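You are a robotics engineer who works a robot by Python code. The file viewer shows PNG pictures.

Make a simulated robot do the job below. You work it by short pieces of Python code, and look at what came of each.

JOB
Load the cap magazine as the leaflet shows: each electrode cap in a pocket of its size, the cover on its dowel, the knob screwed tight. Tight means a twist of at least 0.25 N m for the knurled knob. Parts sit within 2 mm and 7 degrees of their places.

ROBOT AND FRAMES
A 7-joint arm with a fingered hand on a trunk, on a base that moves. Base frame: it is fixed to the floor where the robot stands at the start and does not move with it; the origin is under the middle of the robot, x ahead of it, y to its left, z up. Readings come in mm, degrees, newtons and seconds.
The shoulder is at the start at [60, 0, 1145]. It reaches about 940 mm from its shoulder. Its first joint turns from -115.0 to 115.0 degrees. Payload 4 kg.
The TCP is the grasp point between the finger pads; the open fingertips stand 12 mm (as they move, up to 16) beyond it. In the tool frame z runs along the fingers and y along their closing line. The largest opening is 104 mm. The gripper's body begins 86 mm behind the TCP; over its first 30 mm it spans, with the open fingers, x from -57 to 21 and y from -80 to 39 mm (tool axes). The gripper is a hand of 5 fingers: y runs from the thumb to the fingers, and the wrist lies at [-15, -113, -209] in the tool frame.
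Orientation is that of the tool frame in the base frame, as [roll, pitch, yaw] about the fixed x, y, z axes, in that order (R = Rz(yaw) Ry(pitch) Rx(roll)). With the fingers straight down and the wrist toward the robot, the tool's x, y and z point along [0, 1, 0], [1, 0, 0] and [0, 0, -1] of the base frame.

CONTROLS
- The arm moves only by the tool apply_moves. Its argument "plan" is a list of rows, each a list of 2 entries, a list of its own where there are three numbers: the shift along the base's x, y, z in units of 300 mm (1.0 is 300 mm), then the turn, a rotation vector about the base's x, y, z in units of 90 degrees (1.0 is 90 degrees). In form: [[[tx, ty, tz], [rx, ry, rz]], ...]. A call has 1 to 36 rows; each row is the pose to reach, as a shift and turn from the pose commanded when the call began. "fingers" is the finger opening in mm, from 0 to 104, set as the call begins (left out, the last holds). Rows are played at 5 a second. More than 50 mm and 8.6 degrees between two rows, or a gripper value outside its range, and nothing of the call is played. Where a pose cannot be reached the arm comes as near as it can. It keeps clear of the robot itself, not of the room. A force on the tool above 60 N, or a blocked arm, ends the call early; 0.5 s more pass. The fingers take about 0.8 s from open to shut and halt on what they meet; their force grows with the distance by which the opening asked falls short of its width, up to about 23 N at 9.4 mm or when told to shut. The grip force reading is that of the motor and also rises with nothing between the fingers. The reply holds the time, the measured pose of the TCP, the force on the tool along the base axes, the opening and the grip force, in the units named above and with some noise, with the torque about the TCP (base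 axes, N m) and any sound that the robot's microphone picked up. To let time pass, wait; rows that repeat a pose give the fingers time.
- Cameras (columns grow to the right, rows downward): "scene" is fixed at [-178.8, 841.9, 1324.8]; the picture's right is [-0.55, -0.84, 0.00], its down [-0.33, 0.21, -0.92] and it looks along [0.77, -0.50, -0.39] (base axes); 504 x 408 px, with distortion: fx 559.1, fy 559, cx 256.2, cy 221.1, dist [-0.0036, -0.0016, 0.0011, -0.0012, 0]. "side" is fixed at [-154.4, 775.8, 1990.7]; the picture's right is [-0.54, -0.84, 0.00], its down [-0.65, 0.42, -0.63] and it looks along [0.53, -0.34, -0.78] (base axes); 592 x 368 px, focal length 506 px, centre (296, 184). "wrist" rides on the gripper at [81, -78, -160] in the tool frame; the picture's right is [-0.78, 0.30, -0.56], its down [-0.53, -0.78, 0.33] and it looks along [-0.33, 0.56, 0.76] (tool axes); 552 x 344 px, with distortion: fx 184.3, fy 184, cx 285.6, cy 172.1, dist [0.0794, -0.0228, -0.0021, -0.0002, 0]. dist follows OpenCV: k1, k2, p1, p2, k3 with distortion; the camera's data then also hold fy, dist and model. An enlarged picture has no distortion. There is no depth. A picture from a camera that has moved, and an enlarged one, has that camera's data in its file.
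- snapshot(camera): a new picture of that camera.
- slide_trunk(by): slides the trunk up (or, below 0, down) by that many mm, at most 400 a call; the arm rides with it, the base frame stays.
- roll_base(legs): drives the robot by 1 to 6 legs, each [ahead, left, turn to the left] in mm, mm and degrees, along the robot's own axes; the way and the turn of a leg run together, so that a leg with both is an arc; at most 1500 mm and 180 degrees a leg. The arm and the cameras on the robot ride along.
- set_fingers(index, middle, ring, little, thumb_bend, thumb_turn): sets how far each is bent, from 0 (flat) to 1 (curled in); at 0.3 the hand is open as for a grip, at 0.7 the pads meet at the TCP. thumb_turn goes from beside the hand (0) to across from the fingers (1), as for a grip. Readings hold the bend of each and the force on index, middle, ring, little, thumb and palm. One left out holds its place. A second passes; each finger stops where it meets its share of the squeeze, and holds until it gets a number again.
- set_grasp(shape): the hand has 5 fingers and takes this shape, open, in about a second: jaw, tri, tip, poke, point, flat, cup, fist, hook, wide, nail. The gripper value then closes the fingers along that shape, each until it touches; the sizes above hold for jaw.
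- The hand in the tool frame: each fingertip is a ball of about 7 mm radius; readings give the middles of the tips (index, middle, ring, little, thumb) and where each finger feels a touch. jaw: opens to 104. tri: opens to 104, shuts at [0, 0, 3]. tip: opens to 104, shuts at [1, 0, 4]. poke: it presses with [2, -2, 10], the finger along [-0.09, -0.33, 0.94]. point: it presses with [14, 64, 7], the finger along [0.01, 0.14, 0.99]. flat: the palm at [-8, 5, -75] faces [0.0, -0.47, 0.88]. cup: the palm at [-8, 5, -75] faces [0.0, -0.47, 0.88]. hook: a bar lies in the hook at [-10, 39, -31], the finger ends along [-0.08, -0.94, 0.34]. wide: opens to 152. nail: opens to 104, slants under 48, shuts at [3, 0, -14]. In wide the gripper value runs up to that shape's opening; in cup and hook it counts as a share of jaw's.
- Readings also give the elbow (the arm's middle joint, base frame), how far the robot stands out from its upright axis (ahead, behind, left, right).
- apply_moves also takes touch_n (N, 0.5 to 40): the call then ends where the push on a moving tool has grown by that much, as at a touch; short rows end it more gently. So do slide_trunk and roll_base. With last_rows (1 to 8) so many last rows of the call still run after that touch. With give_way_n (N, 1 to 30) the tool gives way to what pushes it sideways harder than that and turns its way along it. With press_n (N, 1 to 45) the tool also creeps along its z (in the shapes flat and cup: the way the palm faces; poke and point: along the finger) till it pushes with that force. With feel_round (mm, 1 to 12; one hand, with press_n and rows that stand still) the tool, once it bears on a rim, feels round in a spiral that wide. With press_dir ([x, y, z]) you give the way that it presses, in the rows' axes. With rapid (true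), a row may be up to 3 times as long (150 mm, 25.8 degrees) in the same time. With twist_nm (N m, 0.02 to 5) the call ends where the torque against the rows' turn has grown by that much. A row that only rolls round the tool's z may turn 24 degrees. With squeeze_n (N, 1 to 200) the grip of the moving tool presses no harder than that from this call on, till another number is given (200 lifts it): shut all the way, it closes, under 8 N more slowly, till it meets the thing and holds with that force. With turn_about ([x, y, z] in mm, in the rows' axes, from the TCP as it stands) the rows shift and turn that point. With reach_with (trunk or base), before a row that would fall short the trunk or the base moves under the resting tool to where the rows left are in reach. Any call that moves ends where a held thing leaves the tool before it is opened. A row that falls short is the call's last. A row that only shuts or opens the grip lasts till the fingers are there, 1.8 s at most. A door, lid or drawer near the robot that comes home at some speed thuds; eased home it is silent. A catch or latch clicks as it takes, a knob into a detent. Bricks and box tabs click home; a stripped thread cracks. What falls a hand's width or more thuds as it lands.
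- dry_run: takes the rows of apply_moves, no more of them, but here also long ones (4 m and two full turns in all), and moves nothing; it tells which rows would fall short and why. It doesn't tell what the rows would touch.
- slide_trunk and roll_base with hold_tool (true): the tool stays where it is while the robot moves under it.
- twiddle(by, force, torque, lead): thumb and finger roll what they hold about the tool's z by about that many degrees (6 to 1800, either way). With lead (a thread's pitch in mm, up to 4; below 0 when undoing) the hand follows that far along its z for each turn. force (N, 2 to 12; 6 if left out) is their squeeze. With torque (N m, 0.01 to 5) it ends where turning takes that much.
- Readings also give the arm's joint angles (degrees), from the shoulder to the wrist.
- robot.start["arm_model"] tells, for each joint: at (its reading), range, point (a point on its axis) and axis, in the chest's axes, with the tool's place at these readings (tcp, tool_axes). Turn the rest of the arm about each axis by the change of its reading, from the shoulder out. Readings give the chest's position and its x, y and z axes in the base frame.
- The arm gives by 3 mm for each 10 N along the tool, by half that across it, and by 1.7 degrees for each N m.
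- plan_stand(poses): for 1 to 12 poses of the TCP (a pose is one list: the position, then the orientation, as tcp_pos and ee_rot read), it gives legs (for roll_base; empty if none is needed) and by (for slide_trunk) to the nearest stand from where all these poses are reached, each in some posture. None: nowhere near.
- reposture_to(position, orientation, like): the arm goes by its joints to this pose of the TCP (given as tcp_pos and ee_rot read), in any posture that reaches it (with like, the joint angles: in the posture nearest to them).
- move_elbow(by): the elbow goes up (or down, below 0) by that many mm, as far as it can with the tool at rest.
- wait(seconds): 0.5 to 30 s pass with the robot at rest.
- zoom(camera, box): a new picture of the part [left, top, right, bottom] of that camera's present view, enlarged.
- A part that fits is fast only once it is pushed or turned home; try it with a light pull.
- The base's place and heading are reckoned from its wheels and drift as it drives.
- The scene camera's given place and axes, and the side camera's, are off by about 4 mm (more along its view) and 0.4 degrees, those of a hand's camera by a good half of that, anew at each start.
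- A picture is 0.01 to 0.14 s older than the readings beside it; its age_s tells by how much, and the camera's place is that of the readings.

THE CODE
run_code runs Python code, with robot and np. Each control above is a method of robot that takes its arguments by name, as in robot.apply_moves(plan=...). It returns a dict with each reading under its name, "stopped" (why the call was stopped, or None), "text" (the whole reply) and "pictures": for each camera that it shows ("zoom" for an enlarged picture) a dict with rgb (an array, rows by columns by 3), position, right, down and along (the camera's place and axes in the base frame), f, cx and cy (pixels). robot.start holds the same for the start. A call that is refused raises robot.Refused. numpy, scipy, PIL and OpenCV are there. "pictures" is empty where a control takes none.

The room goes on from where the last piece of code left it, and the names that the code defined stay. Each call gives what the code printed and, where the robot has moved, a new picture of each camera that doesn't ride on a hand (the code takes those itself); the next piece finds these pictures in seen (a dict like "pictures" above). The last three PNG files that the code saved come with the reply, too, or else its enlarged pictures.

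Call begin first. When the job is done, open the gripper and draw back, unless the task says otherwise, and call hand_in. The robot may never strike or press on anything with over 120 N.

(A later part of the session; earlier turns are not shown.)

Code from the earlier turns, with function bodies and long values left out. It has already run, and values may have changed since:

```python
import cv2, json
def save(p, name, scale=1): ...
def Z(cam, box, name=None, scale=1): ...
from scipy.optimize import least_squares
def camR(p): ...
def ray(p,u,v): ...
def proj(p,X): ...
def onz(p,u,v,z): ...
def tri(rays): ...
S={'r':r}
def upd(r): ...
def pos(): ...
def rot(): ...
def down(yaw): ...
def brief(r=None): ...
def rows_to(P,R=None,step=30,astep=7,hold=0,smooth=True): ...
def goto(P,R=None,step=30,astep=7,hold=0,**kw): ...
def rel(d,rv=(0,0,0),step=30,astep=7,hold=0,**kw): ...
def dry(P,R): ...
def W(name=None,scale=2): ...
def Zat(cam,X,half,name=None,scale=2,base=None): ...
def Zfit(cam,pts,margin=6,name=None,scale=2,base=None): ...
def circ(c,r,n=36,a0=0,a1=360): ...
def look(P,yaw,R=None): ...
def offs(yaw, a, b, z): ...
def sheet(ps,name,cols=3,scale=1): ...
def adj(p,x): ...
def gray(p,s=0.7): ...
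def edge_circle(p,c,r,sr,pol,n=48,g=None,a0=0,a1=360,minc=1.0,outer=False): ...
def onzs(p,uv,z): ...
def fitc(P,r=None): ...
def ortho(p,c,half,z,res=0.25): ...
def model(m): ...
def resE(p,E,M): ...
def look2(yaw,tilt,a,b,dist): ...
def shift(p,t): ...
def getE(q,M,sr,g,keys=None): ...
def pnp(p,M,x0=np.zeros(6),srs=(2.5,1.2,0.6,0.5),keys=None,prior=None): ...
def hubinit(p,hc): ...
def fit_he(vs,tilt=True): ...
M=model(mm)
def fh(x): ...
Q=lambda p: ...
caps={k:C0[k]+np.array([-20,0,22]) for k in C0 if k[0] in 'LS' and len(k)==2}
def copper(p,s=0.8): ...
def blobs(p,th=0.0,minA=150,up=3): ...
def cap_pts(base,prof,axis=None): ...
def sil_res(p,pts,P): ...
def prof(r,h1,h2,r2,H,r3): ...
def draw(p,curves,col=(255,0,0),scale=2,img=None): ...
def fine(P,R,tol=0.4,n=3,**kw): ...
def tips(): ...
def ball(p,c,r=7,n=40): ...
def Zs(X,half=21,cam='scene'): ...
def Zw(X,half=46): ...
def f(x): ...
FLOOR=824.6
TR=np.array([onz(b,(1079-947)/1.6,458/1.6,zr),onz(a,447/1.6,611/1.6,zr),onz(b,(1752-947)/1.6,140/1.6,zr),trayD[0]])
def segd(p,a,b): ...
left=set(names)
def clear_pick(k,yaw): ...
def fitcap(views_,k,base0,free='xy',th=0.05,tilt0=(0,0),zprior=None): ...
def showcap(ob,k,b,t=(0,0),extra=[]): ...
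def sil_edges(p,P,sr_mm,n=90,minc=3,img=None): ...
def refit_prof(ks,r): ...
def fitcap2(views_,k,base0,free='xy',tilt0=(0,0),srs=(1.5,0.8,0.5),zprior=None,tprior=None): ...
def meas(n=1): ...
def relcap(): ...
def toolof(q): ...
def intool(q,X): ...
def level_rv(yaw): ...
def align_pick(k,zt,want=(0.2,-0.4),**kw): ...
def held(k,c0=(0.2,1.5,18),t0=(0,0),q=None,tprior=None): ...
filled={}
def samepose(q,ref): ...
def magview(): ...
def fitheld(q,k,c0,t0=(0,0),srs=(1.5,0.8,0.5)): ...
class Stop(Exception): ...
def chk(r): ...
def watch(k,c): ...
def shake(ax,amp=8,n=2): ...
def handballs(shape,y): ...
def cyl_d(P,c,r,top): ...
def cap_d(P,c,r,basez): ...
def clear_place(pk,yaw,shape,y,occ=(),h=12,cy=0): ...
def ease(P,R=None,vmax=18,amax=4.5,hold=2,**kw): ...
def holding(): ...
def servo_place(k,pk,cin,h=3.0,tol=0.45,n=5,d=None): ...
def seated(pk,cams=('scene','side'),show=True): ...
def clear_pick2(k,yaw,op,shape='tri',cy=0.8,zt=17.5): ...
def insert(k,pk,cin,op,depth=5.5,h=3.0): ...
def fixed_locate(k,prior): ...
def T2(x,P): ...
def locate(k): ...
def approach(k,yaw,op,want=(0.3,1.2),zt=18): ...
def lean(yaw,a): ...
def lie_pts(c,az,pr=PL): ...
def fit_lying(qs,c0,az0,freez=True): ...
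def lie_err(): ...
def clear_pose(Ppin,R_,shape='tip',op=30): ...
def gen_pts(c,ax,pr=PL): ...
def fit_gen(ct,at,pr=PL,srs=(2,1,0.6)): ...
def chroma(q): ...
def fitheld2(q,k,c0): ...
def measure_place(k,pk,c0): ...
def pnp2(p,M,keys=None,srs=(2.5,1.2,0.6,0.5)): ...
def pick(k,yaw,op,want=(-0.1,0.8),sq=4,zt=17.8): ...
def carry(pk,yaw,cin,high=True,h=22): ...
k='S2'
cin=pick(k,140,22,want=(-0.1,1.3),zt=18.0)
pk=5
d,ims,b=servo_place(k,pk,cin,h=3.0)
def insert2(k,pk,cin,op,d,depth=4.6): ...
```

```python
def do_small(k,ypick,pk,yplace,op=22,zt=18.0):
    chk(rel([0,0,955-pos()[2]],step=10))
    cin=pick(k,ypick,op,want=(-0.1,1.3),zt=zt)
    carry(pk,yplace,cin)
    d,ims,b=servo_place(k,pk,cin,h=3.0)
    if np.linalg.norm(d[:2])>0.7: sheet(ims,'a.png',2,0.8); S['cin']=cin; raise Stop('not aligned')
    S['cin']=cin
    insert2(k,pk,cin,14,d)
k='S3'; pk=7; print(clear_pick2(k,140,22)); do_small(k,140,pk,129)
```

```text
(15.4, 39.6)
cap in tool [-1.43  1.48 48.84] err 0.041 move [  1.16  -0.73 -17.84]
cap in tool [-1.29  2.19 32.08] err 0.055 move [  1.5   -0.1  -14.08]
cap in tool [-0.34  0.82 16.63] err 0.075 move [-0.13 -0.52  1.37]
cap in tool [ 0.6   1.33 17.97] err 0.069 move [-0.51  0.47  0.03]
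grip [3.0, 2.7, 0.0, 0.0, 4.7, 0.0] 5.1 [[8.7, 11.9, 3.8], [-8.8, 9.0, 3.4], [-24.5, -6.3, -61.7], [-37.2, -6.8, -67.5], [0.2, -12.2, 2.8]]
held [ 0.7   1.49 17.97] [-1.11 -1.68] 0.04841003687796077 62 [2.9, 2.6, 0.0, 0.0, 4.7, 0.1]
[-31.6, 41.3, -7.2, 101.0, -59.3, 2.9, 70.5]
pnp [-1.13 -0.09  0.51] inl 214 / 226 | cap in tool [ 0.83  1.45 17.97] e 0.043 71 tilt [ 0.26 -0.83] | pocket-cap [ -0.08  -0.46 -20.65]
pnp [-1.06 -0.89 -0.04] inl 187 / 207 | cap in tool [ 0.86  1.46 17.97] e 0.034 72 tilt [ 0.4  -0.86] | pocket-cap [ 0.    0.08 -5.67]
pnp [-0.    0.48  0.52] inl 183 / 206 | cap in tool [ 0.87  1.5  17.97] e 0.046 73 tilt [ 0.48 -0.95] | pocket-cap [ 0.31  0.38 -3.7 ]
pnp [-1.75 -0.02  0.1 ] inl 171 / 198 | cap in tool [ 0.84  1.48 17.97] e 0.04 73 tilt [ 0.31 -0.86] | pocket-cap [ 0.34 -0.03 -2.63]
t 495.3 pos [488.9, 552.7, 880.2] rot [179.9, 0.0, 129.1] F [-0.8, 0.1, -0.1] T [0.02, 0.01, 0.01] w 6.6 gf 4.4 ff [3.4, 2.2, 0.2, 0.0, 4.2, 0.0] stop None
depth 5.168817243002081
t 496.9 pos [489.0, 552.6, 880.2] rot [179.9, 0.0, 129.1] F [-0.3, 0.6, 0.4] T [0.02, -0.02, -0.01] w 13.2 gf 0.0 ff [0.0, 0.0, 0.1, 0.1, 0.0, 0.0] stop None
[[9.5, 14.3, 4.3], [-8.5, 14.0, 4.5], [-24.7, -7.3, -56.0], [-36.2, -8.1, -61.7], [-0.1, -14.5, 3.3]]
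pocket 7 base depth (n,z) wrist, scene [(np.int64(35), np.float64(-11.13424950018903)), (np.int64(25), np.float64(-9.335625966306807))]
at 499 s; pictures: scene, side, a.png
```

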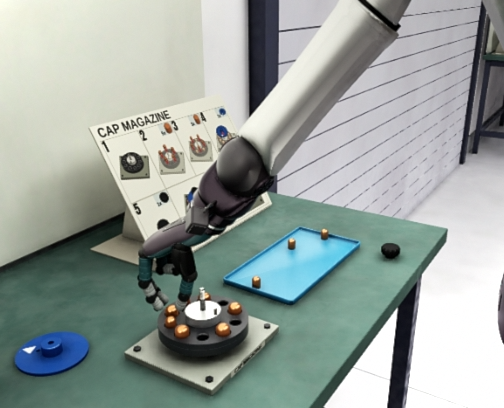

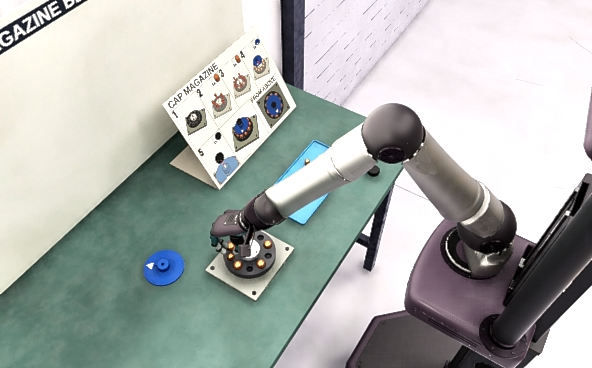

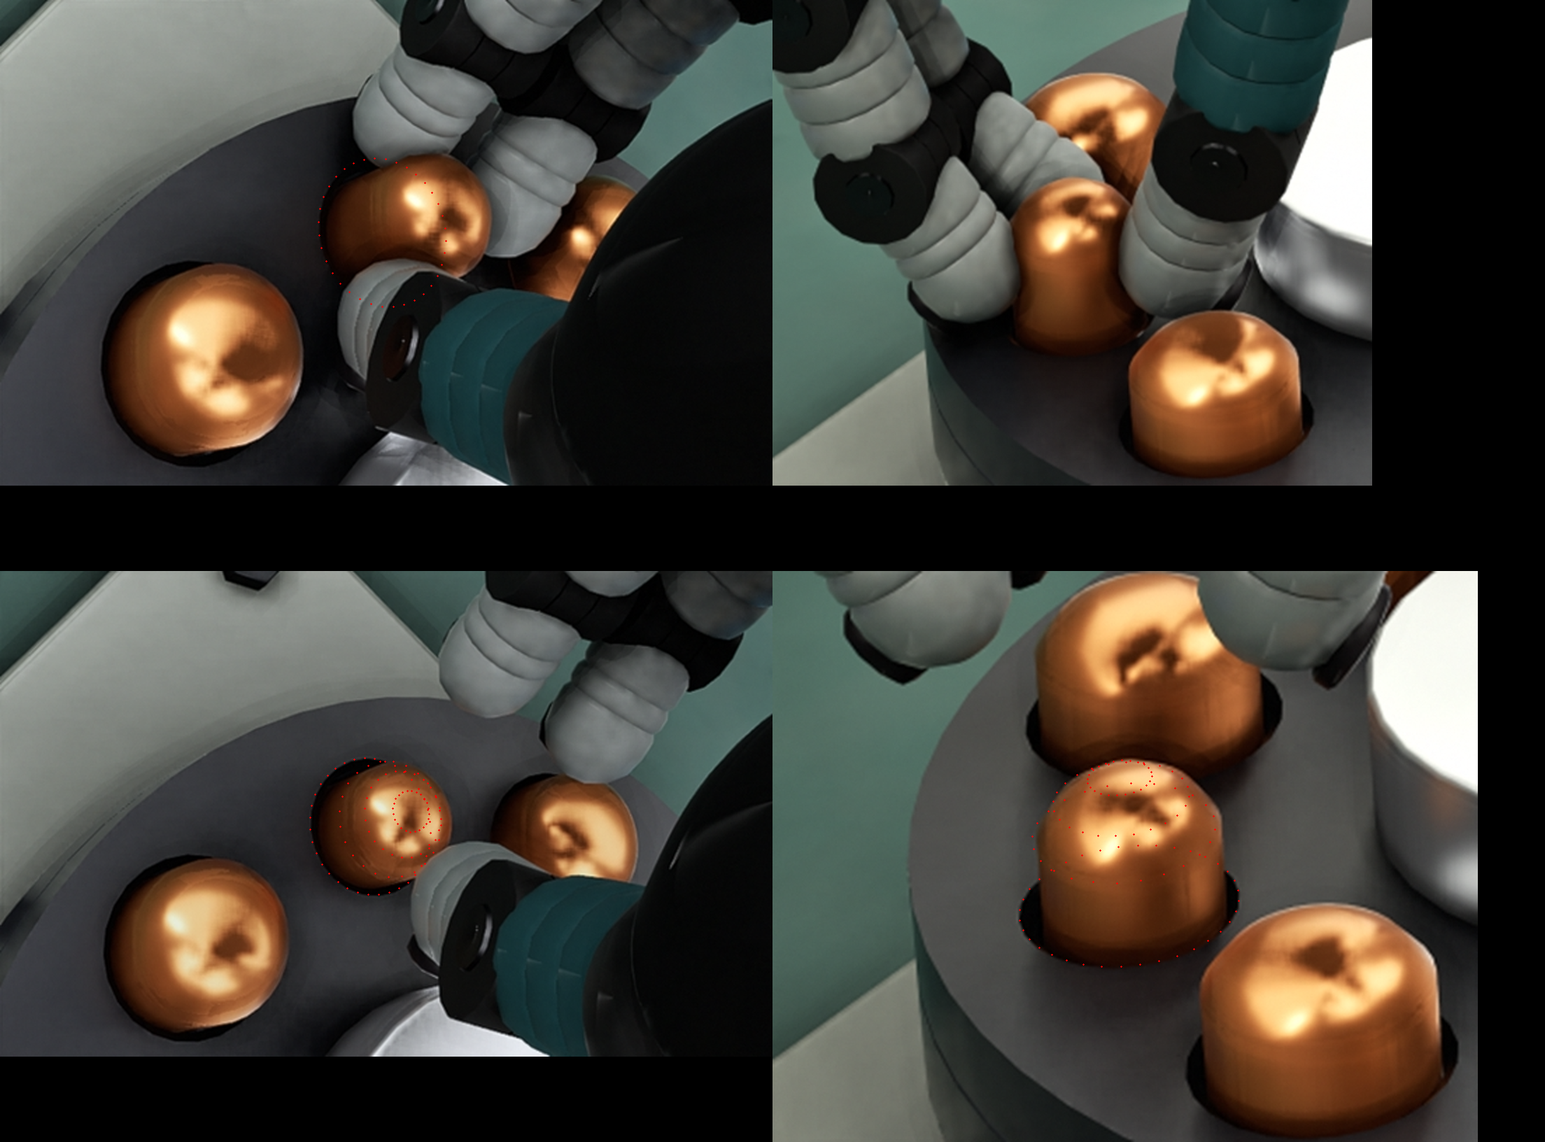

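```python
k='S4'; pk=9; print(clear_pick2(k,185,22)); do_small(k,185,pk,201)
for k in sorted(left): print(k,caps[k],[(y,clear_pick2(k,y,19,cy=1.3)[1]) for y in range(-10,221,5)])
```

```text
(42.7, 7.1)
cap in tool [-3.46  1.07 50.85] err 0.043 move [  3.44   0.03 -19.84]
cap in tool [ 0.    1.97 30.56] err 0.069 move [ -0.11   0.62 -12.56]
cap in tool [ 0.03  1.23 17.88] err 0.086 move [-0.13 -0.08  0.12]
grip [2.5, 1.8, 0.1, 0.0, 3.8, 0.0] 6.1 [[8.9, 12.7, 4.5], [-9.0, 10.7, 3.4], [-25.5, -6.3, -61.8], [-36.1, -6.6, -67.5], [-0.9, -12.0, 3.3]]
held [-0.73  2.56 17.87] [-0.25 -0.36] 0.07065049514244721 67 [2.8, 2.0, 0.0, 0.0, 3.8, 0.0]
[29.5, 74.3, 73.1, 94.9, -50.8, 41.1, -40.6]
pnp [-2.32 -0.15 -0.07] inl 193 / 202 | cap in tool [-0.58  2.79 17.87] e 0.046 62 tilt [0.36 1.03] | pocket-cap [  1.22   0.52 -20.87]
pnp [-1.48 -1.03  0.34] inl 171 / 188 | cap in tool [-0.55  2.84 17.87] e 0.059 67 tilt [0.66 1.68] | pocket-cap [-0.6   0.51 -5.22]
pnp [-1.24 -0.95  0.35] inl 166 / 181 | cap in tool [-0.55  2.93 17.87] e 0.059 67 tilt [0.29 1.55] | pocket-cap [-0.05 -0.17 -3.11]
t 530.9 pos [435.9, 528.4, 880.9] rot [-180.0, -0.1, -159.1] F [0.6, 0.0, -0.3] T [-0.02, 0.01, -0.02] w 6.8 gf 4.3 ff [3.0, 2.2, 0.0, 0.0, 4.4, 0.0] stop None
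depth 4.621380390321178
t 532.8 pos [435.9, 528.3, 881.1] rot [-180.0, -0.1, -159.1] F [-0.6, -0.7, -0.6] T [-0.04, 0.0, -0.01] w 11.9 gf 0.1 ff [0.0, 0.0, 0.0, 0.0, 0.0, 0.1] stop None
[[8.9, 14.1, 4.3], [-8.9, 13.4, 4.5], [-24.2, -7.3, -54.8], [-35.4, -7.7, -61.3], [0.5, -14.8, 2.7]]
pocket 9 base depth (n,z) wrist, scene [(np.int64(31), np.float64(-9.044187640095826)), (np.int64(27), np.float64(-9.238921475571837))]
S1 [573.19 345.66 824.6 ] [(-10, -9.2), (-5, -8.8), (0, -8.1), (5, -7.5), (10, -7.1), (15, -6.7), (20, -6.6), (25, -6.6), (30, -6.7), (35, -7.0), (40, -7.4), (45, -7.9), (50, -8.6), (55, -9.4), (60, -9.4), (65, -8.9), (70, -7.6), (75, -6.3), (80, -4.8), (85, -3.3), (90, -1.6), (95, 0.0), (100, 1.8), (105, 0.4), (110, -1.2), (115, -2.7), (120, -4.2), (125, -5.6), (130, -6.9), (135, -8.1), (140, -9.1), (145, -8.5), (150, -8.2), (155, -7.6), (160, -7.2), (165, -7.0), (170, -6.8), (175, -6.8), (180, -7.0), (185, -7.3), (190, -8.1), (195, -9.1), (200, -8.7), (205, -8.8), (210, -8.8), (215, -8.4), (220, -7.3)]
S5 [666.85 105.96 824.6 ] [(-10, -8.7), (-5, -8.8), (0, -8.3), (5, -7.1), (10, -5.9), (15, -4.9), (20, -4.0), (25, -3.9), (30, -4.8), (35, -5.9), (40, -7.0), (45, -8.2), (50, -8.7), (55, -8.8), (60, -7.3), (65, -5.7), (70, -4.0), (75, -2.3), (80, -2.9), (85, -3.6), (90, -4.5), (95, -5.5), (100, -6.6), (105, -8.0), (110, -8.8), (115, -7.3), (120, -5.7), (125, -4.0), (130, -5.5), (135, -7.2), (140, -8.8), (145, -9.2), (150, -8.2), (155, -7.0), (160, -5.8), (165, -4.7), (170, -3.8), (175, -2.9), (180, -2.2), (185, -1.6), (190, -1.2), (195, -0.9), (200, -0.8), (205, -0.8), (210, -0.9), (215, -1.2), (220, -1.6)]
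at 535 s; pictures: scene, side, a.png
```

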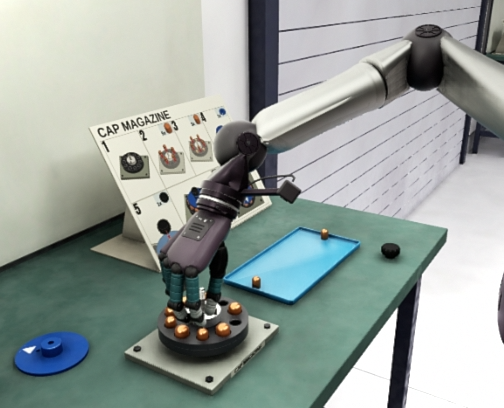

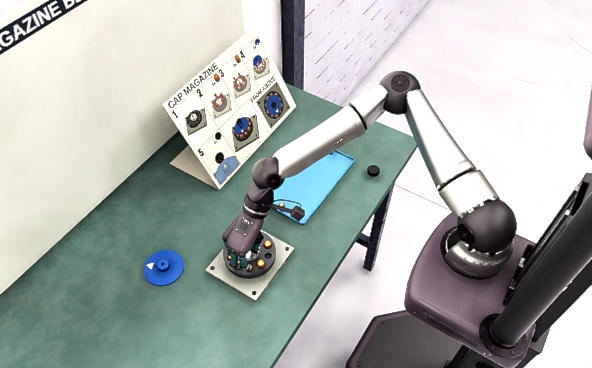

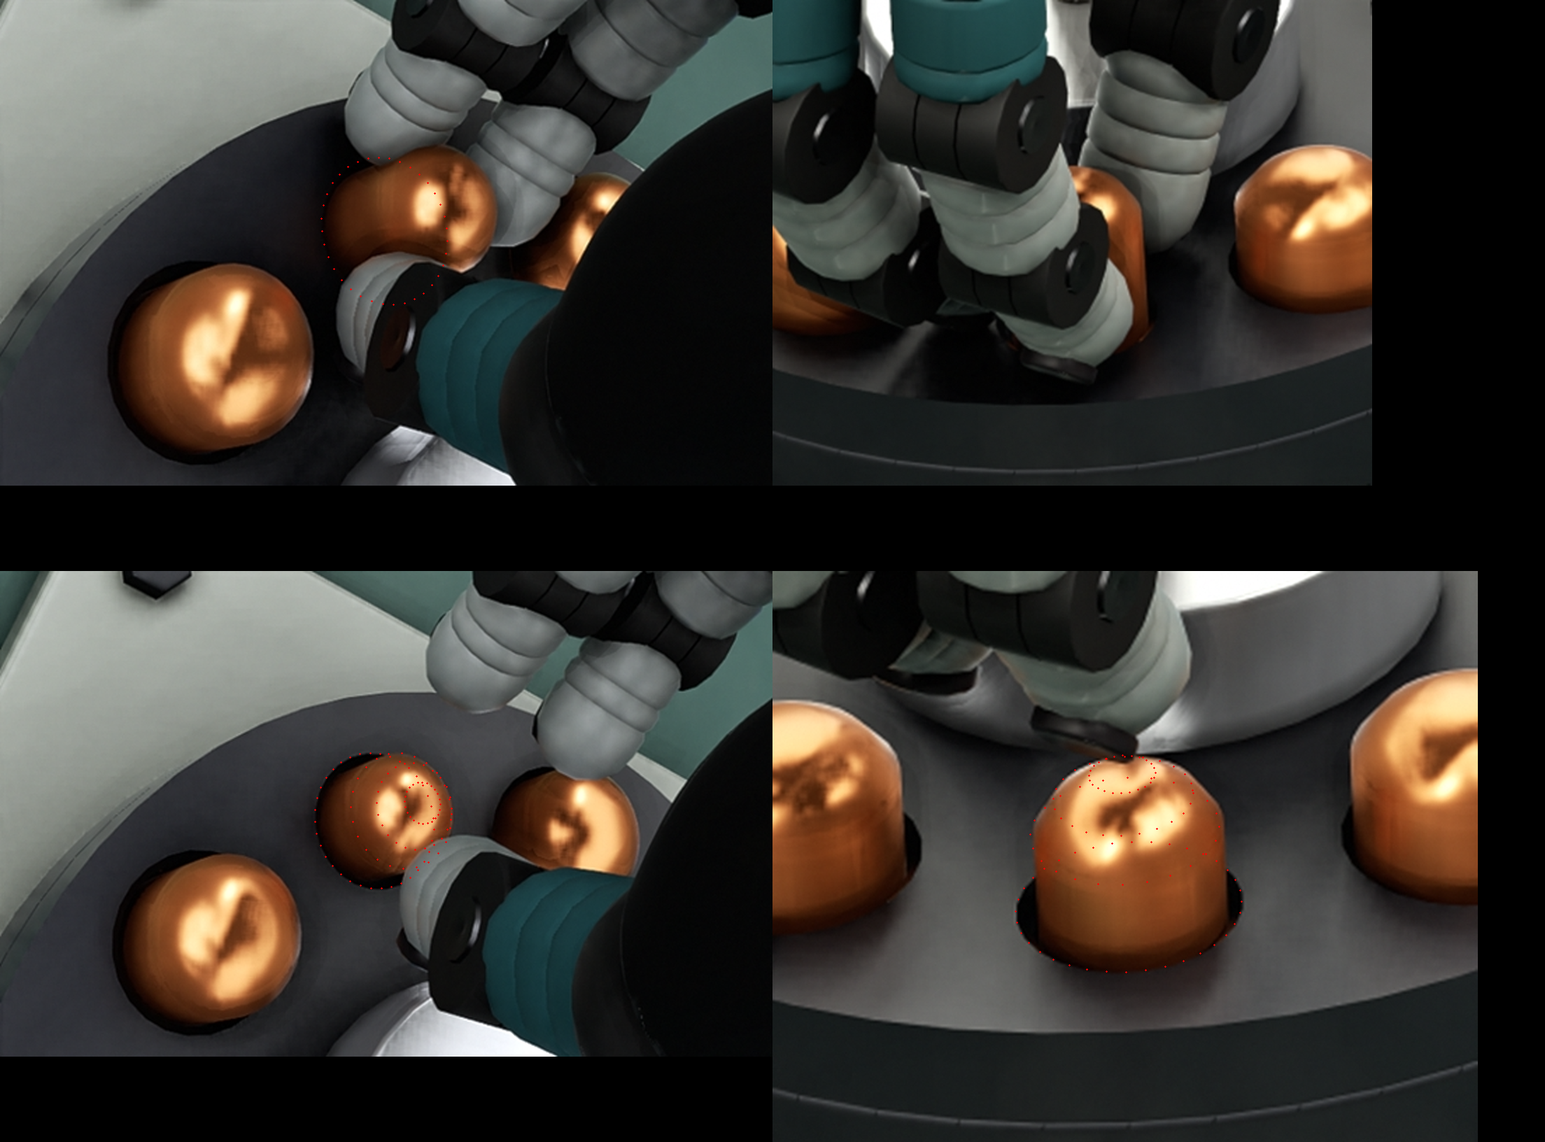

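```python
def clear_rim(k,yaw,op,cy=1.3,zt=18):
    out=[]
    for y in (op/2+7.2,11.5):
        B=handballs('tri',y)
        ex=[[x0+dx,y+2,11.6,1.3] for x0 in(9.2,-9.2) for dx in(-3.5,3.5)]+[[dx,-y-4.5,10.2,1.3] for dx in(-4,4)]
        B=np.r_[B,ex]; B[:,1]-=cy; P=np.c_[caps[k]+[0,0,zt]+down(yaw).apply(B[:,:3]),B[:,3]]
        out.append(min(np.hypot(min(segd(p[:2],TR[i,:2],TR[(i+1)%4,:2]) for i in range(4)),max(0,p[2]-830.6))-p[3]-2 for p in P[P[:,2]<850]))
    return round(float(min(out)),1)
for k in sorted(left): print(k,[(y,clear_rim(k,y,20)) for y in range(-10,221,10)])
sheet([draw(q,[np.linspace(TR[i],TR[(i+1)%4],300) for i in range(4)]) for q in (Zs(caps['S1'],25,'side'),Zs(caps['S5'],25,'side'))],'a.png',2,0.75)
```

```text
S1 [(-10, -1.4), (0, -1.1), (10, -1.5), (20, -1.3), (30, -1.4), (40, -1.3), (50, -1.2), (60, -1.5), (70, -1.0), (80, -1.5), (90, 0.6), (100, 3.3), (110, 0.9), (120, -1.8), (130, -2.7), (140, -2.5), (150, -2.4), (160, -2.4), (170, -2.2), (180, -2.9), (190, -2.9), (200, -2.2), (210, -2.9), (220, -2.5)]
S5 [(-10, -1.6), (0, -2.0), (10, -2.8), (20, -2.0), (30, -2.9), (40, -2.7), (50, -2.8), (60, -2.7), (70, -1.1), (80, -2.2), (90, -2.8), (100, -2.4), (110, -1.0), (120, -2.9), (130, -1.5), (140, -1.2), (150, -1.5), (160, -1.5), (170, -0.6), (180, 0.1), (190, 0.3), (200, 0.4), (210, 0.4), (220, 0.2)]
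at 535 s; pictures: a.png
```

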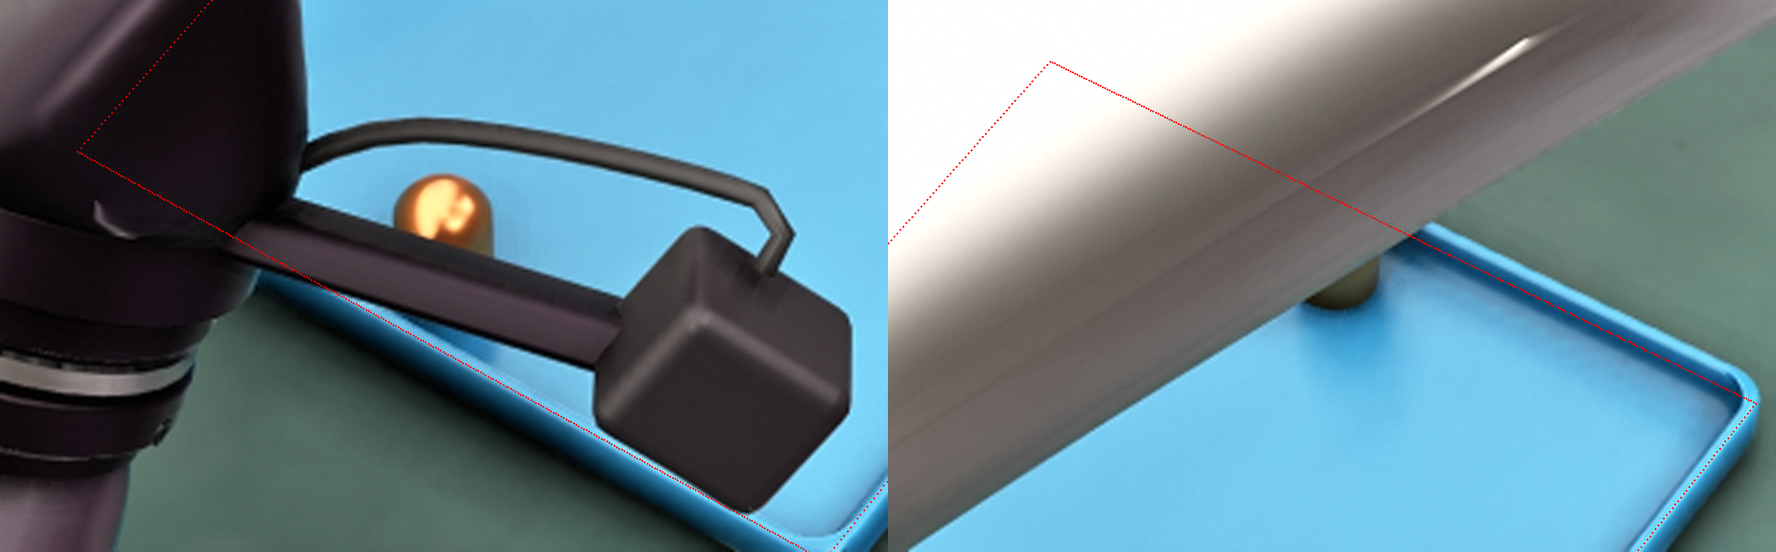

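```python
chk(rel([0,0,955-pos()[2]],step=10))
ims=[]
for k,y_,a_,b__ in (('S5',130,55,-10),('S1',100,60,-10)):
    P=caps[k]-down(y_).apply([a_,b__,0]); P[2]=900
    ease(np.r_[P[:2],950],down(y_),vmax=35,amax=7,hold=0,fingers=20); ease(P,down(y_)); upd(robot.wait(seconds=0.5))
    b,e,ob,q=locate(k); q=Zw(caps[k],60); sh=caps[k]-b; sh[2]=FLOOR-b[2]; print(b,sh)
    b,t,e,ob=fitcap2([q],k,np.r_[b[:2],FLOOR],srs=(2,1,0.6)); print(b)
    im=ortho(q,b,40,832.3,0.125)
    for i in range(4):
        for p_ in np.linspace(TR[i],TR[(i+1)%4],200): cv2.circle(im,(int(320+(p_[0]-caps[k][0])*8),int(320-(p_[1]-caps[k][1])*8)),1,(255,0,0),-1)
    cv2.circle(im,(320,320),64,(255,255,0),1); ims.append(im)
sheet(ims,'a.png',2)
```

```text
[669.52 106.66 822.64] [-2.67 -0.7   1.96]
[668.84 106.41 824.6 ]
[574.68 346.81 823.99] [-1.5  -1.15  0.61]
[574.47 346.89 824.6 ]
at 550 s; pictures: scene, side, a.png
```

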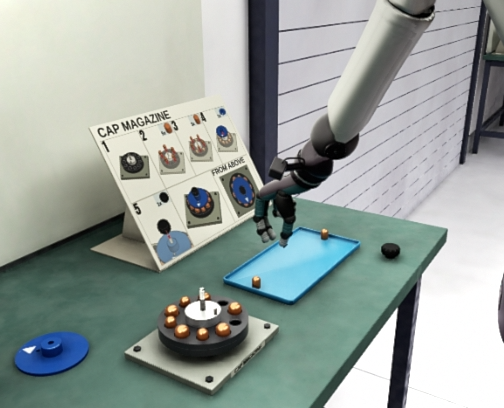

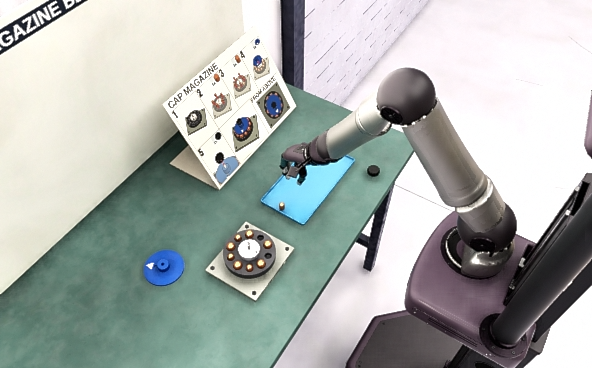

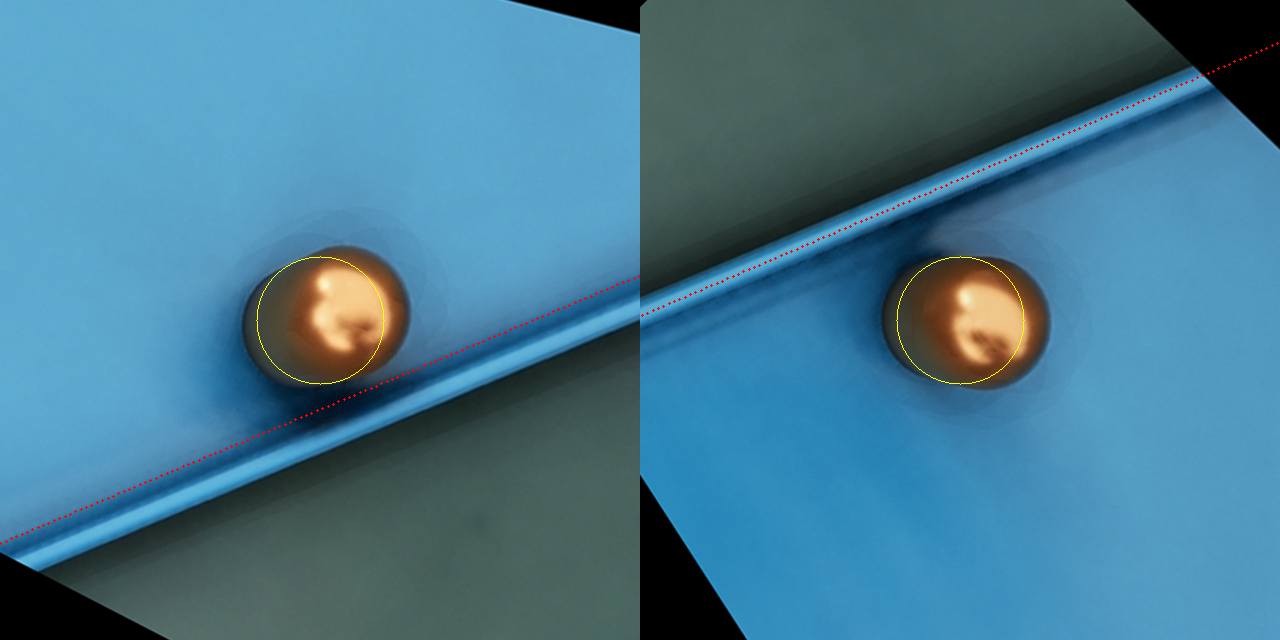

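```python
TR[2:,:2]+=[1.4,-3.4]
print([(y,clear_rim('S5',y,20)) for y in range(100,150,3)])
caps['S5'][:2]=[668,106.2]; caps['S1'][:2]=[574,346.3]; TR[:2,:2]+=[0.8,0.6]; TR[2:,:2]+=[1.1,0.2]
k='S1'; pk=3
cin=pick(k,100,20,want=(-0.1,1.3),zt=18.2); S['cin']=cin
carry(pk,63.5,cin)
d,ims,b=servo_place(k,pk,cin,h=3.0)
if np.linalg.norm(d[:2])>0.7: sheet(ims,'a.png',2,0.8); raise Stop('not aligned')
insert2(k,pk,cin,14,d)
```

```text
[(100, -2.2), (103, -2.6), (106, -2.9), (109, -2.9), (112, -2.1), (115, -1.4), (118, -0.8), (121, -0.1), (124, 0.7), (127, 1.4), (130, 0.5), (133, -0.4), (136, -1.1), (139, -1.5), (142, -1.4), (145, -1.0), (148, -1.3)]
cap in tool [-2.79  0.13 49.84] err 0.041 move [ -0.64  -2.79 -18.85]
cap in tool [-0.38  2.62 31.82] err 0.061 move [  1.31  -0.01 -13.62]
cap in tool [-0.05  0.47 17.66] err 0.08 move [-0.83 -0.1   0.55]
grip [3.0, 1.8, 0.0, 0.1, 3.8, 0.0] 7.4 [[9.3, 12.0, 4.7], [-7.7, 10.9, 3.4], [-25.5, -6.0, -61.9], [-35.4, -7.1, -67.7], [-1.0, -11.7, 3.0]]
held [-0.91  1.5  17.65] [-2.79  2.15] 0.04938649300735822 72 [2.7, 1.9, 0.1, 0.0, 3.8, 0.0]
[-61.2, 50.9, -42.7, 98.9, -8.8, 34.0, 89.3]
pnp [-0.64  0.54 -0.08] inl 190 / 201 | cap in tool [-0.8   1.63 17.65] e 0.043 74 tilt [-0.92  3.12] | pocket-cap [ -0.12   1.72 -22.43]
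pnp [-0.8   0.72  0.7 ] inl 168 / 178 | cap in tool [-0.77  1.7  17.65] e 0.052 68 tilt [-0.88  2.8 ] | pocket-cap [-0.29  0.46 -3.53]
pnp [-0.84  0.65  0.66] inl 163 / 180 | cap in tool [-0.76  1.71 17.65] e 0.052 69 tilt [-0.91  2.76] | pocket-cap [-0.23  0.03 -3.63]
t 573.4 pos [496.1, 462.3, 882.5] rot [-179.9, 0.3, 63.5] F [-0.1, -1.3, 2.7] T [-0.01, 0.02, 0.0] w 7.7 gf 4.1 ff [2.9, 2.8, 0.0, 0.1, 4.2, 0.1] stop None
depth 3.229014737639204
t 575.0 pos [496.6, 461.3, 881.9] rot [-179.9, 0.3, 63.5] F [-0.5, -0.7, -0.7] T [0.0, 0.01, 0.01] w 13.8 gf 0.1 ff [0.0, 0.0, 0.0, 0.0, 0.1, 0.1] stop None
[[8.5, 14.4, 6.2], [-8.2, 14.7, 3.7], [-25.5, -6.0, -61.9], [-35.4, -7.1, -67.7], [-0.9, -14.3, 2.5]]
pocket 3 base depth (n,z) wrist, scene [(np.int64(28), np.float64(-8.91950134536659)), (np.int64(22), np.float64(-9.8597669787153))]
at 577 s; pictures: scene, side, a.png
```

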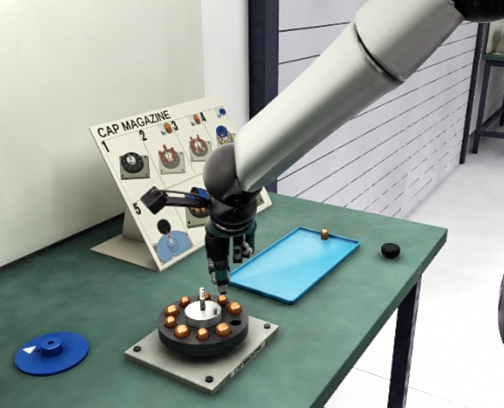

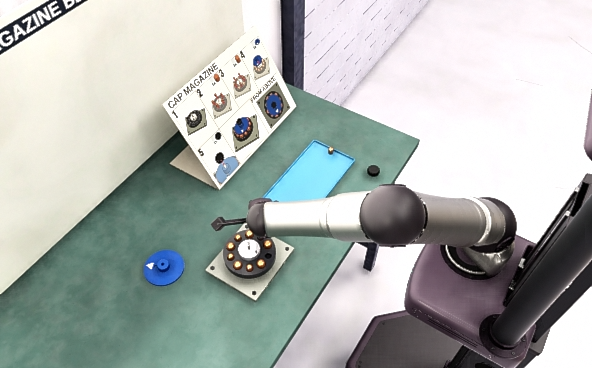

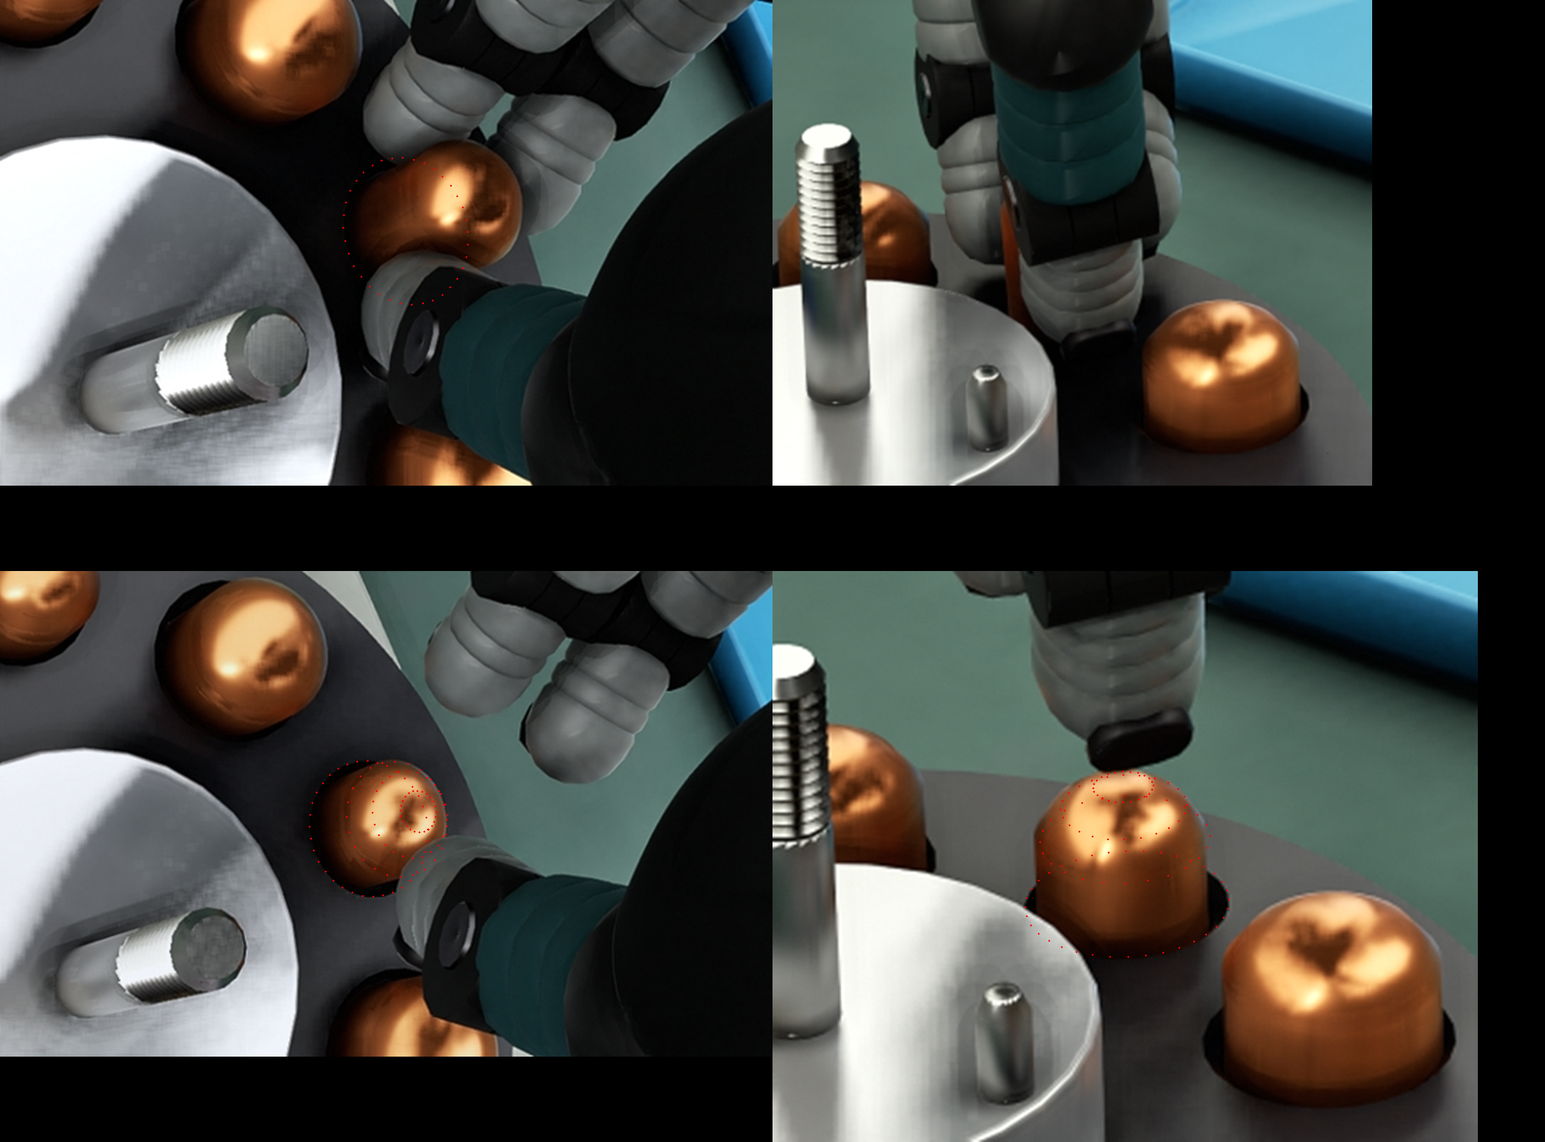

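```python
print([(y,clear_rim('S5',y,20)) for y in range(0,221,10)])
chk(rel([0,0,960-pos()[2]],step=10))
ease(np.r_[M[1][0][:2],960],down(-8),vmax=25,amax=5); brief(); print(S['r']['joint angles'],S['r']['elbow'])
print(dry(M[1][0]+[0,0,12],down(-8)))
```

```text
[(0, -2.8), (10, -2.6), (20, -2.0), (30, -2.8), (40, -2.5), (50, -2.6), (60, -2.3), (70, -1.7), (80, -2.7), (90, -1.4), (100, -2.2), (110, -2.7), (120, -0.3), (130, 0.5), (140, -1.5), (150, -1.5), (160, -1.5), (170, -0.9), (180, -1.5), (190, -0.6), (200, -0.2), (210, -0.2), (220, -1.1)]
t 583.8 pos [441.1, 470.2, 961.5] rot [179.8, -0.2, -7.9] F [0.5, -0.1, 0.0] T [-0.01, 0.02, -0.01] w 15.0 gf 0.1 ff [0.0, 0.0, 0.0, 0.1, 0.0, 0.0] stop None
[-58.4, 58.4, -48.7, 74.4, 15.6, 90.8, 133.6] [160.7, 423.8, 1311.5]
every row is in reach
fingertips at the last pose, as now bent (base frame): [[446.0, 457.0, 875.0], [429.0, 459.0, 875.0], [416.0, 482.0, 935.0], [405.0, 485.0, 941.0], [442.0, 487.0, 876.0]]
at 584 s; pictures: scene, side
```

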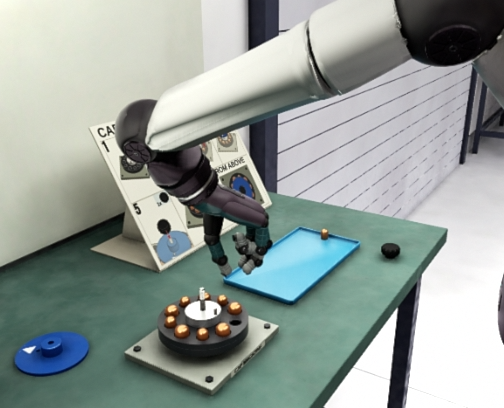

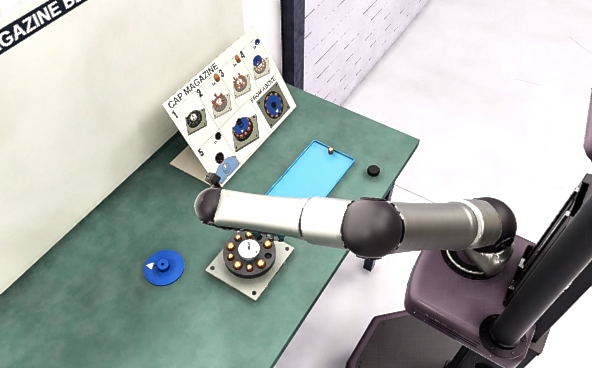

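```python
ease([540,330,960],down(80),vmax=35,amax=7,hold=0)
k='S5'; pk=1
cin=pick(k,127,20,want=(-0.1,1.3),zt=18.5); S['cin']=cin
ease([560,300,930],down(70),hold=0); holding()
carry(pk,-8.5,cin)
d,ims,b=servo_place(k,pk,cin,h=3.0)
if np.linalg.norm(d[:2])>0.7: sheet(ims,'a.png',2,0.8); raise Stop('not aligned')
insert2(k,pk,cin,14,d,depth=5.0)
```

```text
cap in tool [-1.06  1.51 47.49] err 0.057 move [  0.78  -0.62 -16.49]
cap in tool [ 0.37  0.72 32.44] err 0.073 move [ -0.74   0.06 -13.94]
cap in tool [ 0.52  1.52 17.09] err 0.057 move [-0.2   0.63  1.41]
cap in tool [ 0.42  1.33 18.14] err 0.047 move [-0.28  0.44  0.36]
grip [1.9, 1.8, 0.0, 0.0, 2.4, 0.0] 11.6 [[8.1, 13.7, 4.6], [-9.4, 10.0, 3.6], [-25.2, -6.2, -61.7], [-37.1, -6.9, -67.3], [-0.2, -11.8, 2.1]]
held [ 0.67  1.15 18.15] [-0.47 -0.5 ] 0.055549550937272416 65 [1.9, 1.6, 0.0, 0.0, 2.8, 0.0]
[-64.0, 71.8, -62.5, 74.9, 32.4, 90.3, 125.6]
pnp [ 0.37 -0.36  1.44] inl 172 / 182 | cap in tool [ 1.16  0.93 18.15] e 0.026 63 tilt [-1.9   2.58] | pocket-cap [  0.62   1.66 -21.96]
pnp [-1.58  0.12  0.21] inl 160 / 170 | cap in tool [ 1.2   0.96 18.15] e 0.028 61 tilt [-2.04  2.4 ] | pocket-cap [ 1.23  0.65 -5.3 ]
pnp [-1.2  -3.42  2.21] inl 146 / 189 | cap in tool [ 1.09  1.11 18.15] e 0.039 57 tilt [-2.87  2.69] | pocket-cap [ 0.64 -2.22 -2.46]
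pnp [-1.39 -5.03  2.02] inl 145 / 190 | cap in tool [ 0.84  0.4  18.15] e 0.035 61 tilt [1.18 1.49] | pocket-cap [ 0.92 -1.08 -2.55]
Traceback (most recent call last):
  File "code71", line 7, in <module>
    d,ims,b=servo_place(k,pk,cin,h=3.0)
            ~~~~~~~~~~~^^^^^^^^^^^^^^^^
  File "code39", line 4, in servo_place
    if d is None: d,ims,b,qc=measure_place(k,pk,cin)
                             ~~~~~~~~~~~~~^^^^^^^^^^
  File "code61", line 22, in measure_place
    if (abs(fun)<0.15).sum()<100 or np.abs(x[:3]).max()>4.5: sheet([im1,im2],'a.png',2,0.8); raise Stop('bad pnp')
                                                                                             ^^^^^^^^^^^^^^^^^^^^^
Stop: bad pnp
at 624 s; pictures: scene, side, a.png
```

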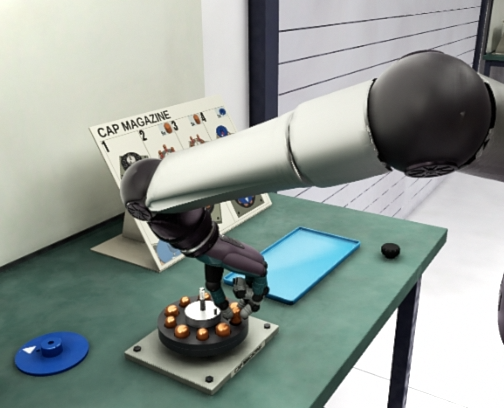

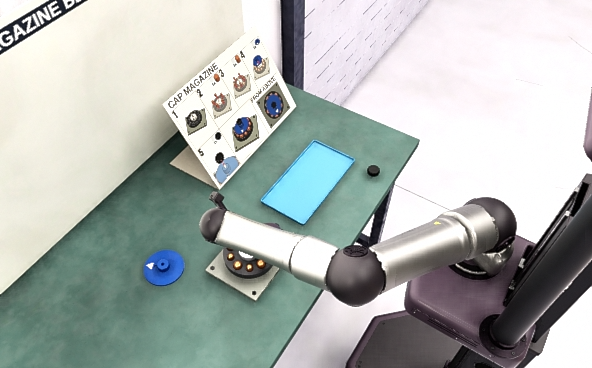

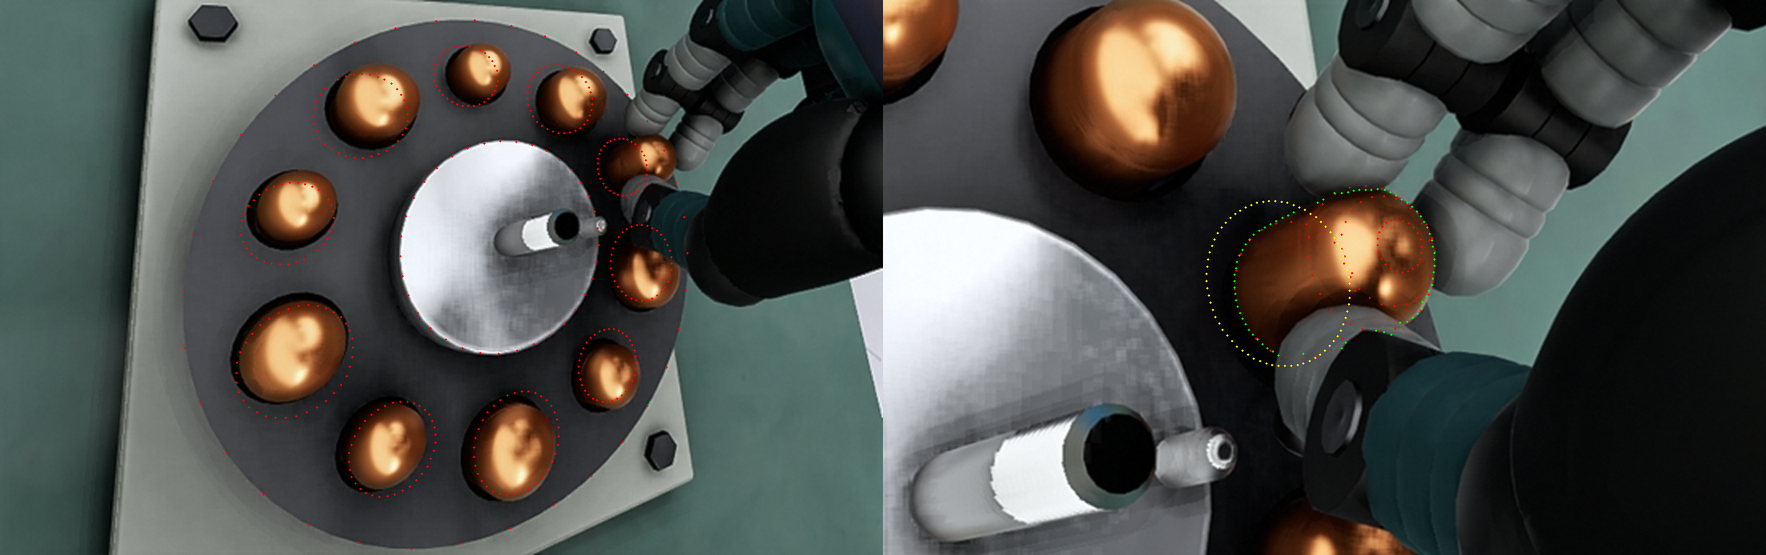

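```python
def rob(r,c): return np.sign(r)*c*np.sqrt(np.log1p((r/c)**2))
def pnp2(p,M,keys=None,srs=(2.5,1.5,0.9,0.6,0.5)):
    g=gray(p); x=np.zeros(6); cm=cv2.dilate((copper(p)>0.1).astype(np.uint8),np.ones((7,7),np.uint8))
    for sr in srs:
        E=getE(adj(p,x),M,sr,g,['disc','hub'] if sr>2 else None)
        E={k_:e[cm[e[:,1].round().astype(int),e[:,0].round().astype(int)]==0] for k_,e in E.items() if len(e)}
        c=max(0.08,sr/5)
        s_=least_squares(lambda x_:np.r_[rob(resE(adj(p,x_),E,M),c),x_[:3]*0.1,x_[3:]*(10 if sr>1 else 2)],x); x=s_.x
    return x,E,resE(adj(p,x),E,M)
d,ims,b,qc=measure_place(k,pk,cin); brief()
sheet(ims,'a.png',2,0.8); save(Zs(M[pk][0]+[0,0,10],25),'b.png',1.5)
```

```text
pnp [-0.34 -1.37  1.11] inl 145 / 151 | cap in tool [ 0.84  0.42 18.15] e 0.034 60 tilt [1.04 1.51] | pocket-cap [-1.32  1.41 -2.47]
t 624.0 pos [440.3, 471.1, 888.4] rot [-179.9, -0.2, -8.3] F [0.7, -0.5, -0.5] T [0.02, 0.0, 0.01] w 10.4 gf 3.2 ff [1.8, 1.4, 0.0, 0.1, 2.4, 0.1] stop None
at 624 s; pictures: a.png, b.png
```

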